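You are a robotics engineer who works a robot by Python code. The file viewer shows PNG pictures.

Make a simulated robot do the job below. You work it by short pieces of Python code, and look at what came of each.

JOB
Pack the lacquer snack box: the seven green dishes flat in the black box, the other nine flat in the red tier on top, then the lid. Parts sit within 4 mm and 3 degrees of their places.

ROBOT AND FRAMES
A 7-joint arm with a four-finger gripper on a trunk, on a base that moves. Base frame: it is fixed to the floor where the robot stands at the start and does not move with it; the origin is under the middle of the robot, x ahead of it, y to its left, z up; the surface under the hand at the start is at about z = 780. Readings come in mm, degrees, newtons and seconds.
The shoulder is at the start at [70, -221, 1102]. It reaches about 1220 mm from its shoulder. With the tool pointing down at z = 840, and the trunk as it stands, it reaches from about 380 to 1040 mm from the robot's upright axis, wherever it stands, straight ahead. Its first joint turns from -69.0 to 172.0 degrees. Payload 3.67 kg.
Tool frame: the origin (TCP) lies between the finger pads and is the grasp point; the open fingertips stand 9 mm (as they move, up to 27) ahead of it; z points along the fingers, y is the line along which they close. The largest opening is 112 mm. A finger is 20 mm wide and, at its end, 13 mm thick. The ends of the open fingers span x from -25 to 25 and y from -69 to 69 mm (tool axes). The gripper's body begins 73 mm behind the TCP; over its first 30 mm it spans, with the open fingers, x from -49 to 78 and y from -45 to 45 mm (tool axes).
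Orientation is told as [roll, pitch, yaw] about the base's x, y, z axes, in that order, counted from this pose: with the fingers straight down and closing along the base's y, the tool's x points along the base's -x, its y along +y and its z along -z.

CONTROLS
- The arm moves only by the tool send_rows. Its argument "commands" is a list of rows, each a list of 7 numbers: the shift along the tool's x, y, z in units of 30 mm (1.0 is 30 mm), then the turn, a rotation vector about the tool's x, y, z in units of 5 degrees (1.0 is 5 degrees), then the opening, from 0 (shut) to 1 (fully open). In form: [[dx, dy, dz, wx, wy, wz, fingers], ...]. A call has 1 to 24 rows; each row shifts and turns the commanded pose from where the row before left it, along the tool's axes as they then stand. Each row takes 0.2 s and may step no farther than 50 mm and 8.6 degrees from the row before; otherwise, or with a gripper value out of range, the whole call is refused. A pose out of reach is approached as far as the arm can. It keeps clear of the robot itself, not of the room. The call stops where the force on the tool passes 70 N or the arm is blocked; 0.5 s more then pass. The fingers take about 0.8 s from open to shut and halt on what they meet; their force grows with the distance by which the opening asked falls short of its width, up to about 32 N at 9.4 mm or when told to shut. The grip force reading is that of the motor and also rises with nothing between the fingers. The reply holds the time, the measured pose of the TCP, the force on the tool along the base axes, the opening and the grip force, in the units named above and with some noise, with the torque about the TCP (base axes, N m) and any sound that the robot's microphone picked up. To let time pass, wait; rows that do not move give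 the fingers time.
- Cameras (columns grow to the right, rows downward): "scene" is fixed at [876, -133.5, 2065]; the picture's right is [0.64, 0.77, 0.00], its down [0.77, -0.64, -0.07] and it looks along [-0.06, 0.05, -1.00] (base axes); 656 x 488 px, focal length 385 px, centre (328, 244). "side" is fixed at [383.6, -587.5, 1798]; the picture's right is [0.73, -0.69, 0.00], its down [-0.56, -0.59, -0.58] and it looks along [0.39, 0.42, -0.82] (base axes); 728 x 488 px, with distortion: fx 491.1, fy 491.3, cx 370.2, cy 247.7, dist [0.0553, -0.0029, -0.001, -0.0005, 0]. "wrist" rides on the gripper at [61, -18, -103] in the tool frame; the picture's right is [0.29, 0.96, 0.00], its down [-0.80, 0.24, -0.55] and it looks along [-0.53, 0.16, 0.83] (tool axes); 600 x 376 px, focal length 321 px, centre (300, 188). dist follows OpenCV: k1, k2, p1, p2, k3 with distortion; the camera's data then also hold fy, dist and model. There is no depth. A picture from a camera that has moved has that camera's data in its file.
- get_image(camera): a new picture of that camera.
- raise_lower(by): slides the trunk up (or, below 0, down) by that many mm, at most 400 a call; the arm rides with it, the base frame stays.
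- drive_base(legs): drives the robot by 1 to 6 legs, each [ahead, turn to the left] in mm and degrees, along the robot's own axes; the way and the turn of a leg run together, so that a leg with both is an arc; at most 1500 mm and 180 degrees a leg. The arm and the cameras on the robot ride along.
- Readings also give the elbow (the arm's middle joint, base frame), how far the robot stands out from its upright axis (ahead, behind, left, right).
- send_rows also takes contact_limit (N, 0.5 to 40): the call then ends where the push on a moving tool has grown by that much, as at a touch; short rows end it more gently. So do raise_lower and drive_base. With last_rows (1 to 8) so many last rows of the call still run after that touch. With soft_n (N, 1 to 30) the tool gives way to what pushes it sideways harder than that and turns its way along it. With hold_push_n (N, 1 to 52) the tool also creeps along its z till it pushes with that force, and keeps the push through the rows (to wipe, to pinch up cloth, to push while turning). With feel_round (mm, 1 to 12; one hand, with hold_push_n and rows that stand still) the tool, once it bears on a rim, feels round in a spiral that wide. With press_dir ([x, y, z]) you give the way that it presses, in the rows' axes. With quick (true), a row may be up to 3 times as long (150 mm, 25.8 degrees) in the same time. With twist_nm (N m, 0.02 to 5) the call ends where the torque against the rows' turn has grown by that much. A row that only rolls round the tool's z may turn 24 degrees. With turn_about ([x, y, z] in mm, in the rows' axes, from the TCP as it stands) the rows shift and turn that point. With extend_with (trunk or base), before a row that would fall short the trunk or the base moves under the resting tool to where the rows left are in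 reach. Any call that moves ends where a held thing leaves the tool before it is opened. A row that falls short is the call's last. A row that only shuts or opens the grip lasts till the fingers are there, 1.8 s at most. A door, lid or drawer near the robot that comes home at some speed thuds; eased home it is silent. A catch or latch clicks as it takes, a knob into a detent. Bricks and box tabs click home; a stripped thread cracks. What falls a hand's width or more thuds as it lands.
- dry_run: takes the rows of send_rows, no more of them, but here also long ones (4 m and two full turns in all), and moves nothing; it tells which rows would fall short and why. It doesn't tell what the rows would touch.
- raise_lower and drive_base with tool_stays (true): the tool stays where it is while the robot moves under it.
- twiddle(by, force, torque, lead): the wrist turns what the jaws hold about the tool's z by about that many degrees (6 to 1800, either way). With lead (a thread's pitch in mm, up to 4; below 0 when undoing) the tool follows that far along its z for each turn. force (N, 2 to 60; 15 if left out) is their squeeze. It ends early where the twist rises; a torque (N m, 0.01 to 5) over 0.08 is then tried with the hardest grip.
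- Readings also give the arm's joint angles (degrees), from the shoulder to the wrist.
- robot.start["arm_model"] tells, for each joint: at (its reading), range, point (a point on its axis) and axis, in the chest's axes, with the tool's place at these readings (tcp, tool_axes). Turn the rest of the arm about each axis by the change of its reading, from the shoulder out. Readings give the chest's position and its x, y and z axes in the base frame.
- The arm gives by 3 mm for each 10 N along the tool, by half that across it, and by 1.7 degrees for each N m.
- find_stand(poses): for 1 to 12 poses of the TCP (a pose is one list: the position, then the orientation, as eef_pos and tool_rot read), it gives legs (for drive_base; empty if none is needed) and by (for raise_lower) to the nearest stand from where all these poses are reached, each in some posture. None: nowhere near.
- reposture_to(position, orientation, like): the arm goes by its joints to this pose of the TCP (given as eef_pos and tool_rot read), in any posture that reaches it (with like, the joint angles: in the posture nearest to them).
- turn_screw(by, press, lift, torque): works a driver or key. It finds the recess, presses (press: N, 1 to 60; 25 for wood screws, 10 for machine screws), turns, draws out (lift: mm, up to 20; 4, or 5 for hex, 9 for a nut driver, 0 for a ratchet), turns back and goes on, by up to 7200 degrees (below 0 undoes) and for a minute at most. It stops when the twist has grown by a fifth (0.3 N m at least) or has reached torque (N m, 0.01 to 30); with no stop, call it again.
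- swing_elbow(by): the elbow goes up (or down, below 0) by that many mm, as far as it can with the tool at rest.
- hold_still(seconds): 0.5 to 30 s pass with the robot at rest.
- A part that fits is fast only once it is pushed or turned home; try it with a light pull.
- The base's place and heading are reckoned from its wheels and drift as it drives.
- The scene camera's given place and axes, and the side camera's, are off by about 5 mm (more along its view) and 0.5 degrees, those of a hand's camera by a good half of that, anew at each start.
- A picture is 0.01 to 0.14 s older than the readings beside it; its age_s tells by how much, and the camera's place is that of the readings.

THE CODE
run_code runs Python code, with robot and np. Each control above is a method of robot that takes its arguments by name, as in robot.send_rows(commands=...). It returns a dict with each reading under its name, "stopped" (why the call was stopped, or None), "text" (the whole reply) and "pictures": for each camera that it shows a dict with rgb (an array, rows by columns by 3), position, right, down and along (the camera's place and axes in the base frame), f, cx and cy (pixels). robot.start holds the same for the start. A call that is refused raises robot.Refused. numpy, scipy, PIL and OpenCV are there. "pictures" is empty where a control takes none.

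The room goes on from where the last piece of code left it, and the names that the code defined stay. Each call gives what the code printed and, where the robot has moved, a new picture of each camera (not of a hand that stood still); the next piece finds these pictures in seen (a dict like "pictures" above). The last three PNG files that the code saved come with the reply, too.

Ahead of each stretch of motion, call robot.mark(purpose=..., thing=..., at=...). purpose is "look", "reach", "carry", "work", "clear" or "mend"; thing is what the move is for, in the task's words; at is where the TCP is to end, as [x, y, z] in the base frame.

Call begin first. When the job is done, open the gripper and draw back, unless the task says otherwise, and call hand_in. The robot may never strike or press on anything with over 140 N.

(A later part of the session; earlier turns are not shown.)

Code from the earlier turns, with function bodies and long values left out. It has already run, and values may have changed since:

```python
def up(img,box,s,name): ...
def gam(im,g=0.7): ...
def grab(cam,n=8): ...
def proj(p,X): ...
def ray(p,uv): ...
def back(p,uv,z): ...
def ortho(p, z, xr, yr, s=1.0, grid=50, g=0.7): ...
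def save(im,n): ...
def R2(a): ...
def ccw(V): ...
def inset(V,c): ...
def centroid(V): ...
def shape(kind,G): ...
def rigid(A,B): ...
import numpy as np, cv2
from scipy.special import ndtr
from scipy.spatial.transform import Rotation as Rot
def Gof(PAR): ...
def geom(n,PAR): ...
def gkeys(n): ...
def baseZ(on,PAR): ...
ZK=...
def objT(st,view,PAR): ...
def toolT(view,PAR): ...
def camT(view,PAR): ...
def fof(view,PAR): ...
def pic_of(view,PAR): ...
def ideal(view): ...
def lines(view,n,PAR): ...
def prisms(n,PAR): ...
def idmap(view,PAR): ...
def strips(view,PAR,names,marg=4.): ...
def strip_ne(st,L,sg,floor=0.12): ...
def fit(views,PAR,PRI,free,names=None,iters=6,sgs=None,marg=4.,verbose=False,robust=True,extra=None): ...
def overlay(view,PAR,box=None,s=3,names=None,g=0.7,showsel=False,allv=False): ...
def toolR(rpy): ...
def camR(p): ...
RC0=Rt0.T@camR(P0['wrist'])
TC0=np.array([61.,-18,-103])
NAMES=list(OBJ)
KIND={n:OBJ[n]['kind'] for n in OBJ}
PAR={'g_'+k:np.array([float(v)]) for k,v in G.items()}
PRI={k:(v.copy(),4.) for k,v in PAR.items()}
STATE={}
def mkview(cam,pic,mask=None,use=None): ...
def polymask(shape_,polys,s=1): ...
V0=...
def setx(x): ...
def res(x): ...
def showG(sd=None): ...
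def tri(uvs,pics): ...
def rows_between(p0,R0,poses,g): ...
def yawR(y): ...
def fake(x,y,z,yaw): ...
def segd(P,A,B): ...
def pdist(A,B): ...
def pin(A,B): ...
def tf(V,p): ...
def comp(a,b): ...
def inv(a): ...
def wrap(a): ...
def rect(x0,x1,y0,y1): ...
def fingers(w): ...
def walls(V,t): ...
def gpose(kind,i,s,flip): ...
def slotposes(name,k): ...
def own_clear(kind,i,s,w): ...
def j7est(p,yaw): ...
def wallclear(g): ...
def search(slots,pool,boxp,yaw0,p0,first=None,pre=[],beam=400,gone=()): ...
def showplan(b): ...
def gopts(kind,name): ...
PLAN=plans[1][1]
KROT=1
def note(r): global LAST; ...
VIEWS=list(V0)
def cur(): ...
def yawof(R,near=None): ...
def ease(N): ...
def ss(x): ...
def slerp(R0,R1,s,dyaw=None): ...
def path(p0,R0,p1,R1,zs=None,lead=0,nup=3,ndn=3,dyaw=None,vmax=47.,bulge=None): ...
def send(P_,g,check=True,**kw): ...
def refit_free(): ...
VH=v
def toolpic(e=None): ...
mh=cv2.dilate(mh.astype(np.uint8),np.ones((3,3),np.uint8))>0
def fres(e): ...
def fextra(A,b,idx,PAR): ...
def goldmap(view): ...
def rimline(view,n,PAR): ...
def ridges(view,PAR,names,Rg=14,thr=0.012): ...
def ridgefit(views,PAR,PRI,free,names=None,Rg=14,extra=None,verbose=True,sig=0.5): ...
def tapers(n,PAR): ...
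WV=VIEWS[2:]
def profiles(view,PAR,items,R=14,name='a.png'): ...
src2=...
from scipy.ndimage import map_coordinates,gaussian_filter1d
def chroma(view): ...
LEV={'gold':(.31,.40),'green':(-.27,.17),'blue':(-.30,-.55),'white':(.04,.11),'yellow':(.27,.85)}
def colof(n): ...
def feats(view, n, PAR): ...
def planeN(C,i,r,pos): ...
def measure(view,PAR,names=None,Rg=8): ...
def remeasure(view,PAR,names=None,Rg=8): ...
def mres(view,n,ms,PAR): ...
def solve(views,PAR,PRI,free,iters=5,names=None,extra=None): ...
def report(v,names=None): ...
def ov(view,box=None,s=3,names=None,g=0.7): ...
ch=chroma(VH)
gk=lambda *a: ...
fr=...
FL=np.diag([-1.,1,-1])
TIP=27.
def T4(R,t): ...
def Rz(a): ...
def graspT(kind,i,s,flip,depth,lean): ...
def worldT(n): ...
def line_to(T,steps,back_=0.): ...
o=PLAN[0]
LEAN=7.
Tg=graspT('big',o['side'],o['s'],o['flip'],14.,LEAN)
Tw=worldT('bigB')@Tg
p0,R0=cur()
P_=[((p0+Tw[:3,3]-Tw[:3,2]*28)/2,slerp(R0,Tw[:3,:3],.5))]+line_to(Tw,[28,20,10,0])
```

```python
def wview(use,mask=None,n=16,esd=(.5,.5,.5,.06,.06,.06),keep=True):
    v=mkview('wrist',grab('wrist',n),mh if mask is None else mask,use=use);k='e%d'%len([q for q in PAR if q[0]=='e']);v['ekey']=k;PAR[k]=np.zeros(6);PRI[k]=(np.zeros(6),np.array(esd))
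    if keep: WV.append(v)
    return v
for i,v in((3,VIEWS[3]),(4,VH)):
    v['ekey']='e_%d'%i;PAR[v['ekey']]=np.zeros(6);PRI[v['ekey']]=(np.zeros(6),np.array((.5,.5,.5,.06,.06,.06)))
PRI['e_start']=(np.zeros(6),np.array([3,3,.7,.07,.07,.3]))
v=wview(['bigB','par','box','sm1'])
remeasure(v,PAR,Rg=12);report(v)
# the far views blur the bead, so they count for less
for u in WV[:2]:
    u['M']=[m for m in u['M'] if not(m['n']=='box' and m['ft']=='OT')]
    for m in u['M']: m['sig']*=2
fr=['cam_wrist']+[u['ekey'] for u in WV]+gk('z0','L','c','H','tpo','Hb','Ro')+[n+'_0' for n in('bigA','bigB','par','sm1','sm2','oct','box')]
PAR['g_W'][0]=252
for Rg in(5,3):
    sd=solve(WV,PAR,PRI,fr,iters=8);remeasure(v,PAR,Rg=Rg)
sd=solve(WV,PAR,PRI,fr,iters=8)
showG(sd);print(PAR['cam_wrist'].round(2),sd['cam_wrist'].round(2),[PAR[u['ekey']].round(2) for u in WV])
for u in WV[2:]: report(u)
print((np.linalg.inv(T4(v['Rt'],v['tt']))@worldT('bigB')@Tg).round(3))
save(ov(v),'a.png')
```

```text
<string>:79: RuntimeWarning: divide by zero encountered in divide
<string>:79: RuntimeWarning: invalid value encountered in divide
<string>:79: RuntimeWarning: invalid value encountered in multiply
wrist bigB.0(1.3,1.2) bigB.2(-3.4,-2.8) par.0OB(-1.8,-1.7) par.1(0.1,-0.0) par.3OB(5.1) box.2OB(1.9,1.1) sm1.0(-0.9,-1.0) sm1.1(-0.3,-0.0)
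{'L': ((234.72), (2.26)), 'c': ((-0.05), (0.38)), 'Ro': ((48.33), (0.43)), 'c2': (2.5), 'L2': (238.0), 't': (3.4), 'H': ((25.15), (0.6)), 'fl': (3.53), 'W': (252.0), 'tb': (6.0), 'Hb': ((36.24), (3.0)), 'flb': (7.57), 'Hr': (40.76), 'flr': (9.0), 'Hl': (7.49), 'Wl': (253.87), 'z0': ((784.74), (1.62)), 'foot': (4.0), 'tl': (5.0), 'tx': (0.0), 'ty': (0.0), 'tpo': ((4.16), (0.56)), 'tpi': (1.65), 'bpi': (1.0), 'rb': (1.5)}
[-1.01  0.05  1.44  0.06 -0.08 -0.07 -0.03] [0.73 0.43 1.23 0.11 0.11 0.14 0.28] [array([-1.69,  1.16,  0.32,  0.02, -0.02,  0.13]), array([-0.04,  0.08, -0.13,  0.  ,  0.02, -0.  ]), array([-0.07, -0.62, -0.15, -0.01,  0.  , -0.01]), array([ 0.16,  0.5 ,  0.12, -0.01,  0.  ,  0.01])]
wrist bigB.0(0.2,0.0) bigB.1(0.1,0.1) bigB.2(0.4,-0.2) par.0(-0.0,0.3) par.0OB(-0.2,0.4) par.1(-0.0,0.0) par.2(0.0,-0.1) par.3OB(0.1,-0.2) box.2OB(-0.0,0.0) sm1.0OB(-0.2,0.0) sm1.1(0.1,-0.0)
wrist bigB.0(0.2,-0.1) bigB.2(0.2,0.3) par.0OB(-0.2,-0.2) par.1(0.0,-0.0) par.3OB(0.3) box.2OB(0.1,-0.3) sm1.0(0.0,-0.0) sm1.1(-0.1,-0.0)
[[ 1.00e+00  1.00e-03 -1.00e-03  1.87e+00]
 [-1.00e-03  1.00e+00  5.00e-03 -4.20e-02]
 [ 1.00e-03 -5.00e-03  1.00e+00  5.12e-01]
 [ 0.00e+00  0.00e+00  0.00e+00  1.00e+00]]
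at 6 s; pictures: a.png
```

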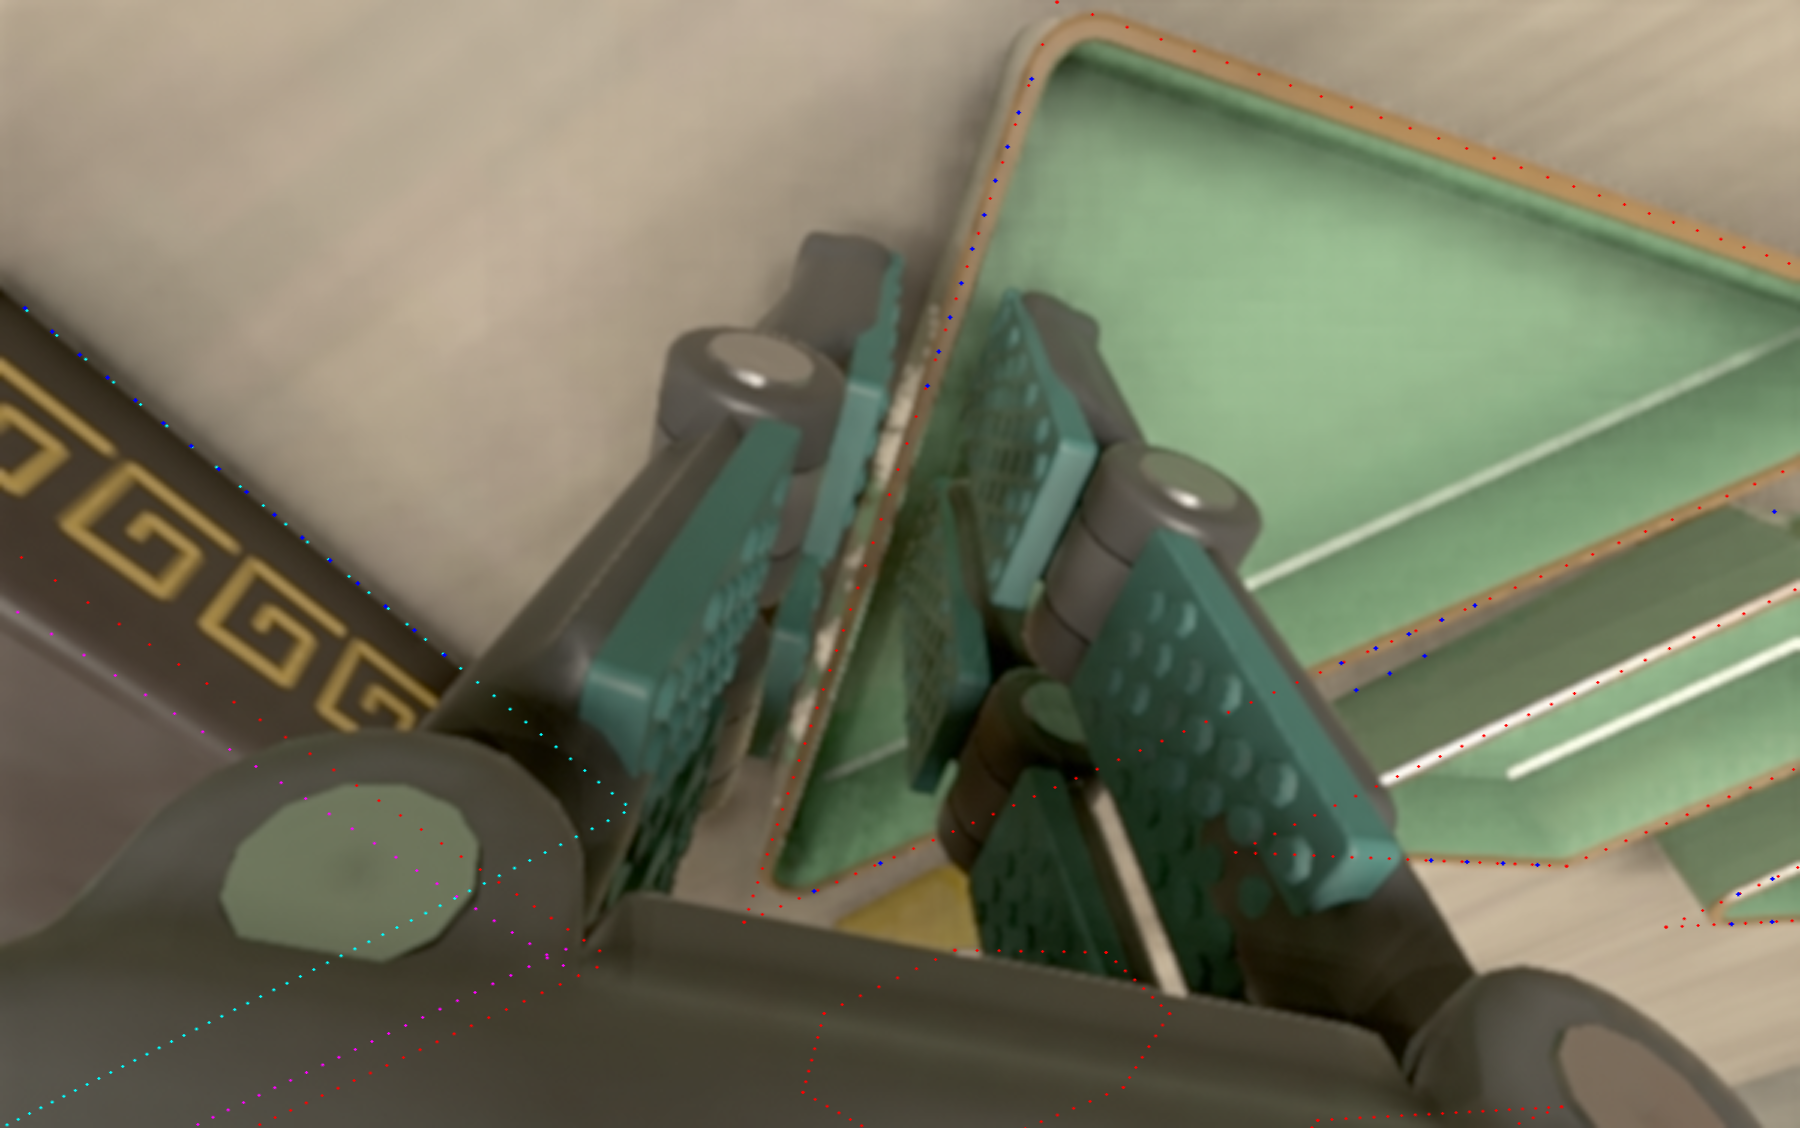

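```python
src2=src2.replace("'gold':(.31,.40)","'gold':(.31,.47)").replace("costs.append(np.log(cst+.02))","costs.append(np.log(cst*min(1,40/len(x))+.02))").replace("lam=[.02,1.5,1.5]","lam=[.02,1.2,1.2]").replace("c_[k]>np.log(.25)","c_[k]>np.log(.35)").replace("sig_=sig_*Y[...,2]/Y[:,K:K+1,2]*0+sig_","pass")
exec(src2)
for u in WV[2:]: remeasure(u,PAR,Rg=3)
sd=solve(WV,PAR,PRI,fr,iters=8);showG(sd);print(PAR['cam_wrist'].round(2));report(v)
def grip(g,n=1):
    r=robot.send_rows(commands=[[0,0,0,0,0,0,g]]*n);note(r);return r
def inhand(n,T):
    # T: dish pose in the tool frame
    U=T4(FL,np.zeros(3))@T;R=U[:3,:3];zax=R[:,2];ax=np.cross([0,0,1],zax);rv=ax/max(np.linalg.norm(ax),1e-9)*np.arccos(np.clip(zax[2],-1,1))
    Ry=Rot.from_rotvec(-rv).as_matrix()@R;return np.array([U[0,3],U[1,3],np.degrees(np.arctan2(Ry[1,0],Ry[0,0])),U[2,3],*np.degrees(rv[:2])])
def handT(n): return T4(*objT(STATE[n],dict(Rt=np.eye(3),tt=np.zeros(3)),PAR))
def take(n,T,sd=(2,2,2,2,5,5)):
    k=n+'_h%d'%len([q for q in PAR if q.startswith(n+'_h')]);PAR[k]=inhand(n,T);PRI[k]=(PAR[k].copy(),np.array(sd,float));STATE[n]=(k,'hand');return k
def tilt_of(T): z=T[:3,2];return np.degrees(np.array([-z[1],z[0]]))
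Td=worldT('bigB')
robot.mark(purpose='reach',thing='large green triangle dish',at=Tw[:3,3].round(1).tolist())
r=grip(0.)
p0,R0=cur();k=take('bigB',np.linalg.inv(T4(R0,p0))@Td);print(PAR[k].round(2))
v=wview(['bigB'],keep=False)
for Rg in(12,4):
    remeasure(v,PAR,Rg=Rg);sd=solve([v],PAR,PRI,[k],iters=6)
print(PAR[k].round(2),sd[k].round(2));report(v);print('world tilt',tilt_of(worldT('bigB')),(worldT('bigB')-Td)[:3,3])
save(ov(v),'a.png')
```

```text
{'L': ((234.29), (2.07)), 'c': ((-0.15), (0.35)), 'Ro': ((48.36), (0.42)), 'c2': (2.5), 'L2': (238.0), 't': (3.4), 'H': ((25.23), (0.58)), 'fl': (3.53), 'W': (252.0), 'tb': (6.0), 'Hb': ((36.24), (3.0)), 'flb': (7.57), 'Hr': (40.76), 'flr': (9.0), 'Hl': (7.49), 'Wl': (253.87), 'z0': ((784.42), (1.59)), 'foot': (4.0), 'tl': (5.0), 'tx': (0.0), 'ty': (0.0), 'tpo': ((4.26), (0.54)), 'tpi': (1.65), 'bpi': (1.0), 'rb': (1.5)}
[-1.    0.14  1.45  0.1  -0.09 -0.06  0.  ]
wrist bigB.0(0.3,-0.1) bigB.1(-0.1,0.0) bigB.2(0.2,0.8) par.0(-0.2,-0.0) par.0OB(-0.1,-0.1) par.1(0.0,-0.1) par.2(-0.4,-0.0) par.3OB(0.1) box.2OB(0.1,-0.2) sm1.0(-0.0,-0.1) sm1.1(-0.1,-0.1)
t 6.5 stop None eef [729.7, 324.5, 822.4] [7.2, 0.0, -34.5] | via cam [728.4 323.1 822. ] [ 7.280e+00  2.000e-02 -3.466e+01] | F [-0.2, -0.6, -0.3] T [-0.04, -0.04, -0.01] w 3.1 g 28.7 J [136.4, -16.3, 32.0, 106.5, -25.6, -23.5, 103.7]
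   > mean force: [-0.13, -0.15, 0.36]
[-3.2400e+00  5.1270e+01  1.3515e+02 -4.4420e+01 -7.2800e+00 -2.0000e-02]
[ -4.41  50.56 134.93 -45.35  -7.8    0.67] [0.93 1.78 0.23 1.6  2.13 2.06]
wrist bigB.0(0.1,0.1) bigB.1(-0.0,-0.1)
world tilt [-0.04465954  0.86626304] [-1.29934649  0.1867726  -1.01674735]
at 7 s; pictures: scene, wrist, side, a.png
```

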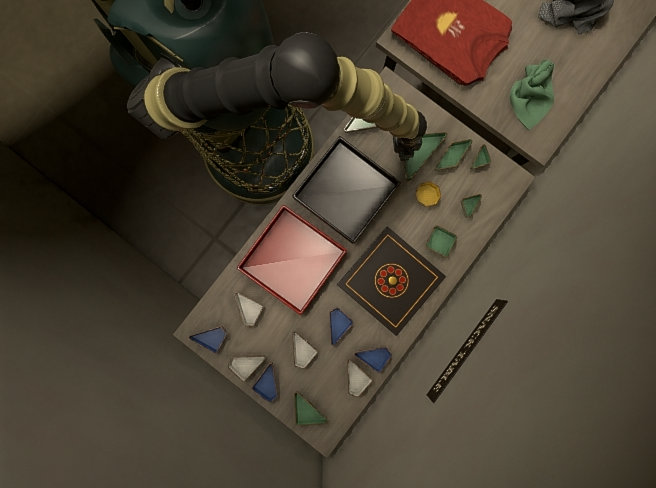

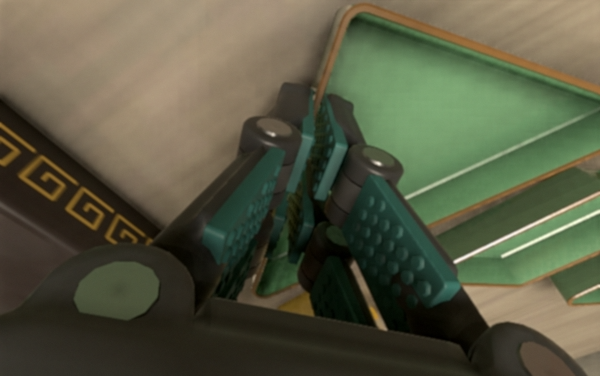

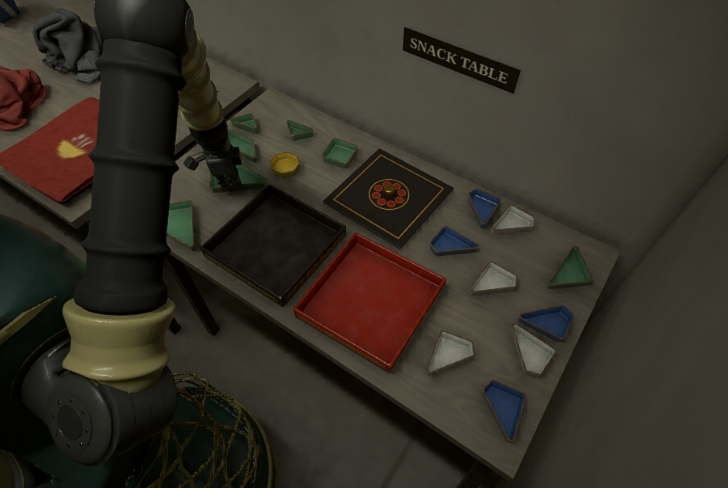

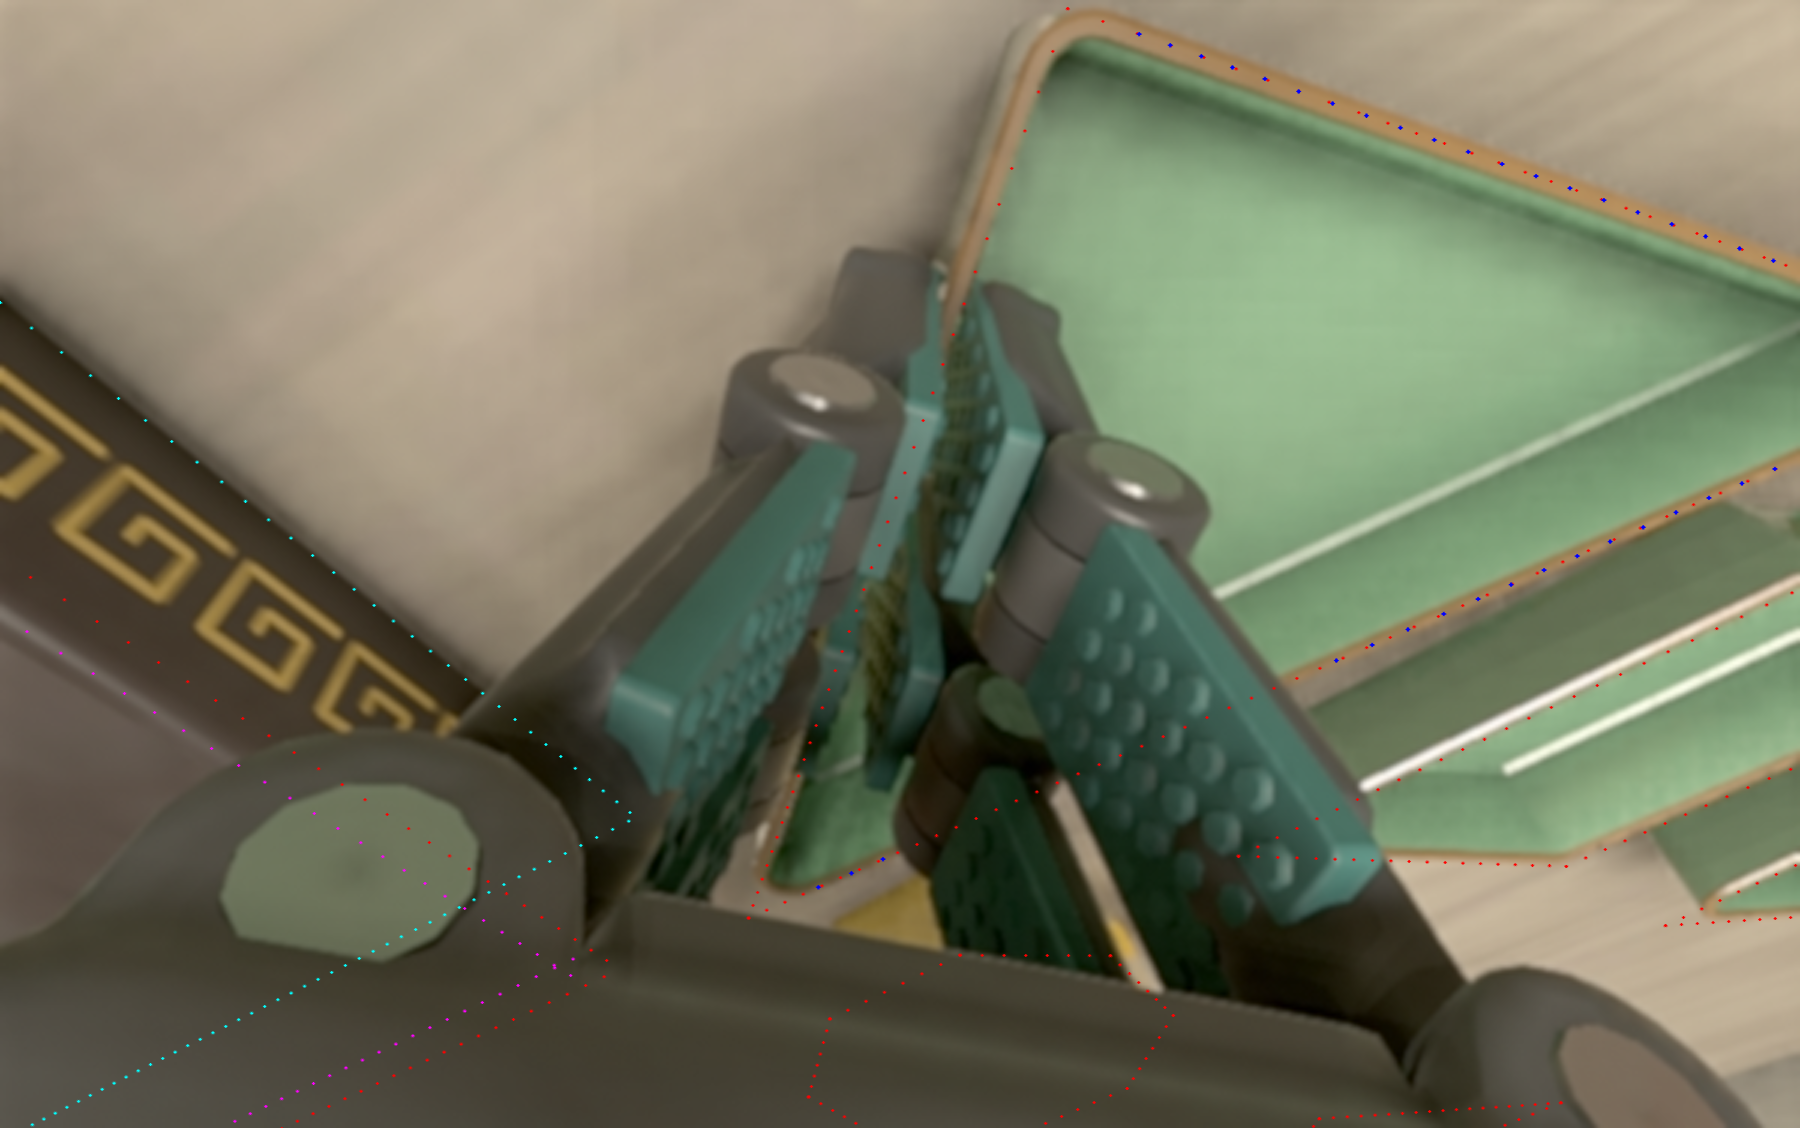

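```python
mc=polymask((376,600),[[(0,935),(60,905),(160,800),(280,735),(455,725),(560,615),(710,460),(725,360),(810,325),(845,240),(945,255),(938,345),(965,330),(978,278),(1010,280),(1065,308),(1100,428),(1170,440),(1215,490),(1205,560),(1375,810),(1400,880),(1480,960),(1560,960),(1700,1030),(1800,1100),(1800,1128),(0,1128)]],3)
mc=cv2.dilate(mc.astype(np.uint8),np.ones((3,3),np.uint8))>0
v['mask']=mc
for Rg in(8,3):
    remeasure(v,PAR,Rg=Rg);sd=solve([v],PAR,PRI,[k],iters=6)
print(PAR[k].round(2),sd[k].round(2));report(v);print('world tilt',tilt_of(worldT('bigB')),(worldT('bigB')-Td)[:3,3])
print(r['pictures']['wrist']['position'] if r['pictures'] else None,v['pic']['position'])
def cur():
    p=robot.get_image(camera='wrist')['pictures']['wrist'];Rt=camR(p)@RC0.T;return (p['position']-Rt@TC0+np.array(LAST['eef_pos']))/2,Rt
_mk=mkview
def mkview(cam,pic,mask=None,use=None):
    v=_mk(cam,pic,mask,use)
    if cam=='wrist': v['tt']=(v['tt']+np.array(LAST['eef_pos']))/2
    return v
PAR['g_flb'][0]=6.
def slotT(o,on='box',off=(0,0),dz=0.):
    sp=min(slotposes(o['slot'],KROT),key=lambda p:abs(wrap(p[2]-o['sp'][2]))).copy() if on=='box' else o['sp'].copy()
    sp[:2]+=off;B=worldT(on);G=Gof(PAR)
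    return B@T4(Rz(sp[2]),[sp[0],sp[1],(G['flb'] if on=='box' else G['flr'])+dz])
Tq=slotT(o,dz=38)@np.linalg.inv(handT('bigB'));print(Tq.round(2),PAR['box_0'])
p0,R0=cur();P_=path(p0,R0,Tq[:3,3],Tq[:3,:3],zs=884,lead=2);print(len(P_))
robot.mark(purpose='carry',thing='large green triangle dish',at=(Tq[:3,3]-[0,0,38]).round(1).tolist())
r=send(P_,0.)
```

```text
[ -4.12  49.47 134.98 -45.12  -7.01  -0.  ] [0.43 0.93 0.13 1.4  0.9  0.93]
wrist bigB.0(0.1,0.1) bigB.1(-0.0,-0.1) bigB.2(0.6,-0.0)
world tilt [ 0.22627262 -0.13593668] [-1.69018303 -0.89291638 -0.92761379]
None [660.7 332.4 921.9]
[[-5.4000e-01 -8.3000e-01 -1.0000e-01  7.3467e+02]
 [-8.4000e-01  5.4000e-01  7.0000e-02  1.4804e+02]
 [ 0.0000e+00  1.2000e-01 -9.9000e-01  8.6717e+02]
 [ 0.0000e+00  0.0000e+00  0.0000e+00  1.0000e+00]] [703.04269778  97.81457265  12.21242612]
16
t 10.3 stop None eef [735.7, 150.2, 867.1] [6.9, 0.5, 57.5] | via cam [736.  148.3 868.2] [ 7.04  0.38 57.47] | F [-0.2, 0.0, -1.8] T [-0.06, -0.11, 0.03] w 3.1 g 29.0 J [128.6, 18.6, 43.0, 117.7, -56.0, -45.9, 23.2]
at 10 s; pictures: scene, wrist, side
```

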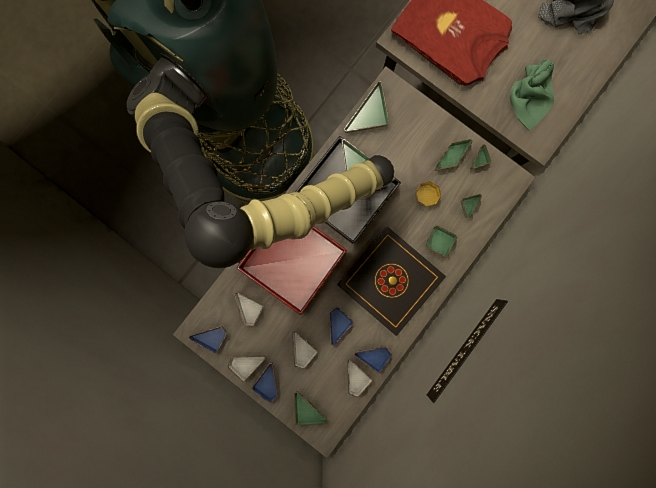

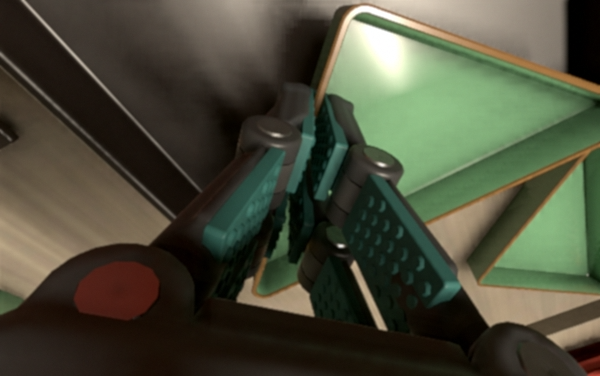

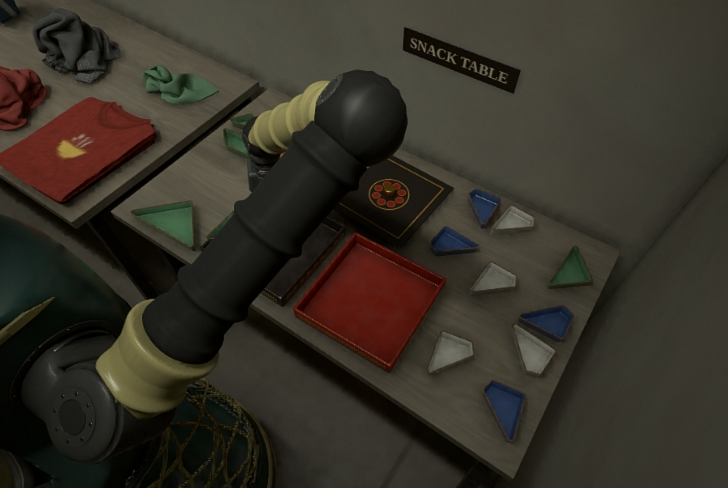

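```python
src2=src2.replace("rsp=sig_@ker*(Wt[:,np.abs(x)<2.5].min(1)>.5);costs.append","rsp=sig_@ker*(Wt[:,np.abs(x)<2.5].min(1)>.5)\n                    if ft=='OT':\n                        cm=np.maximum.accumulate(rsp);rsp=np.where((cm>.25)&(np.maximum.accumulate((cm>.25)&(rsp<.5*cm))),0,rsp)\n                    costs.append")
exec(src2)
v=wview(['bigB','box','bigA','lid'],mc,esd=(.6,.6,.6,.06,.06,.06));VP=v
for u in WV[1:]: PRI[u['ekey']]=(np.zeros(6),np.array((.7,.7,.7,.06,.06,.06)))
remeasure(v,PAR,Rg=10);report(v)
FV=V0[:2]
for u in FV: remeasure(u,PAR,Rg=3)
def allfree(views): 
    f=['cam_'+u['cam'] for u in views]+[u['ekey'] for u in views if u.get('ekey')]+[u['state'][m['n']][0] for u in views for m in u.get('M',[])]
    return list(dict.fromkeys(f))
for k_ in('W','Hb','Hr','Hl','Wl','L2','Ro','c2'): PRI['g_'+k_]=(PAR['g_'+k_].copy(),5.)
GF=gk('z0','L','c','H','tpo','Hb','W','Ro','L2','c2','Hr','Hl','Wl')
for Rg in(3,2.5,2):
    sd=solve(FV+WV,PAR,PRI,allfree(FV+WV)+GF,iters=6)
    for u in FV: remeasure(u,PAR,Rg=Rg)
    remeasure(v,PAR,Rg=Rg+2)
    for u in WV[:2]:
        remeasure(u,PAR,['box'],Rg=Rg+1)
sd=solve(FV+WV,PAR,PRI,allfree(FV+WV)+GF,iters=6)
showG(sd);print([(c,PAR['cam_'+c].round(2)) for c in('scene','side','wrist')],[PAR[u['ekey']].round(2) for u in WV])
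print(PAR['box_0'].round(2),sd['box_0'].round(2),PAR[k].round(2))
for u in FV: report(u,['box','tier','lid','bigA','b2','w2'])
for u in WV[:2]: report(u,['box'])
report(v)
save(ov(v,g=.55),'a.png');save(ov(FV[0],(170,70,510,440),4),'b.png');save(ov(FV[1],(120,100,610,450),3),'c.png')
```

```text
wrist bigB.0(4.0,6.7) bigB.1(0.0,-0.1) box.1OT(-9.5,-7.1) bigA.1(-3.5,-2.8) bigA.1OB(-2.5,-2.2) bigA.2(0.8,0.4)
{'L': ((236.02), (1.72)), 'c': ((0.0), (0.29)), 'Ro': ((46.36), (0.8)), 'c2': ((0.69), (0.62)), 'L2': ((241.78), (3.87)), 't': (3.4), 'H': ((24.87), (0.53)), 'fl': (3.53), 'W': ((256.33), (1.38)), 'tb': (6.0), 'Hb': ((33.02), (1.78)), 'flb': (6.0), 'Hr': ((42.33), (2.32)), 'flr': (9.0), 'Hl': ((7.48), (4.84)), 'Wl': ((253.87), (4.93)), 'z0': ((783.86), (1.2)), 'foot': (4.0), 'tl': (5.0), 'tx': (0.0), 'ty': (0.0), 'tpo': ((4.04), (0.5)), 'tpi': (1.65), 'bpi': (1.0), 'rb': (1.5)}
[('scene', array([-1.27, -1.02, -3.07,  0.57,  0.12, -0.04,  0.13])), ('side', array([-0.73, -1.15,  2.11,  0.02, -0.06,  0.09, -0.04])), ('wrist', array([-1.1 ,  0.35,  1.46,  0.18, -0.1 , -0.09,  0.05]))] [array([ 0.11,  0.18,  0.46, -0.02, -0.03,  0.45]), array([ 0.03,  0.13, -0.35,  0.01,  0.02,  0.  ]), array([ 0.35, -0.63, -0.35, -0.02,  0.01,  0.  ]), array([ 0.14,  0.39,  0.05,  0.  ,  0.01, -0.  ]), array([-0.49,  0.15,  0.2 ,  0.02,  0.01, -0.  ])]
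[708.52  96.21  12.1 ] [0.97 0.99 0.23] [ -4.55  50.66 134.72 -46.81 -10.81   1.97]
scene bigA.1(-0.2,-0.0) bigA.2(-0.3,-0.4) b2.0(0.3,0.3) b2.1(0.3,0.4) b2.2(0.2,0.1) b2.3(0.2) w2.0(-0.2,-0.1) w2.1(-0.2,-0.2) w2.2(-0.1,0.0) w2.3(-0.1) box.2OT(0.5,0.9) box.3OT(0.0,0.5) tier.0OT(0.2,0.0) tier.2OT(-0.1,0.2) tier.3OT(-0.2,-0.1)
side bigA.0(-0.4,-0.4) bigA.1(-0.2,0.2) bigA.2(-0.7,0.3) b2.0(0.1,0.2) b2.1(0.2,-0.0) b2.2(0.1,0.1) b2.3(-0.1) w2.0(-0.1,-0.0) w2.1(-0.2,-0.1) w2.2(-0.3,-0.4) w2.3(-0.1) box.0OB(1.0,1.3) box.1OT(-0.5,0.1) box.2OT(-1.8,-1.7) box.3OB(-0.9,-0.4) tier.1OT(-0.1,-0.2) tier.2OT(0.1,0.0) lid.1OT(-0.0,0.0) lid.2OT(-0.0,-0.0)
wrist box.1OT(0.5,1.8) box.3OB(-0.7,0.3)
wrist box.1OT(-0.3,-0.3)
wrist bigB.0(0.1,0.2) bigB.1(-0.0,-0.2) bigB.2(-0.3,0.4) box.1OT(-0.1,0.1) bigA.1(0.3,-0.1) bigA.1OB(0.3,0.3) bigA.2(0.2,-0.1)
at 10 s; pictures: a.png, b.png, c.png
```

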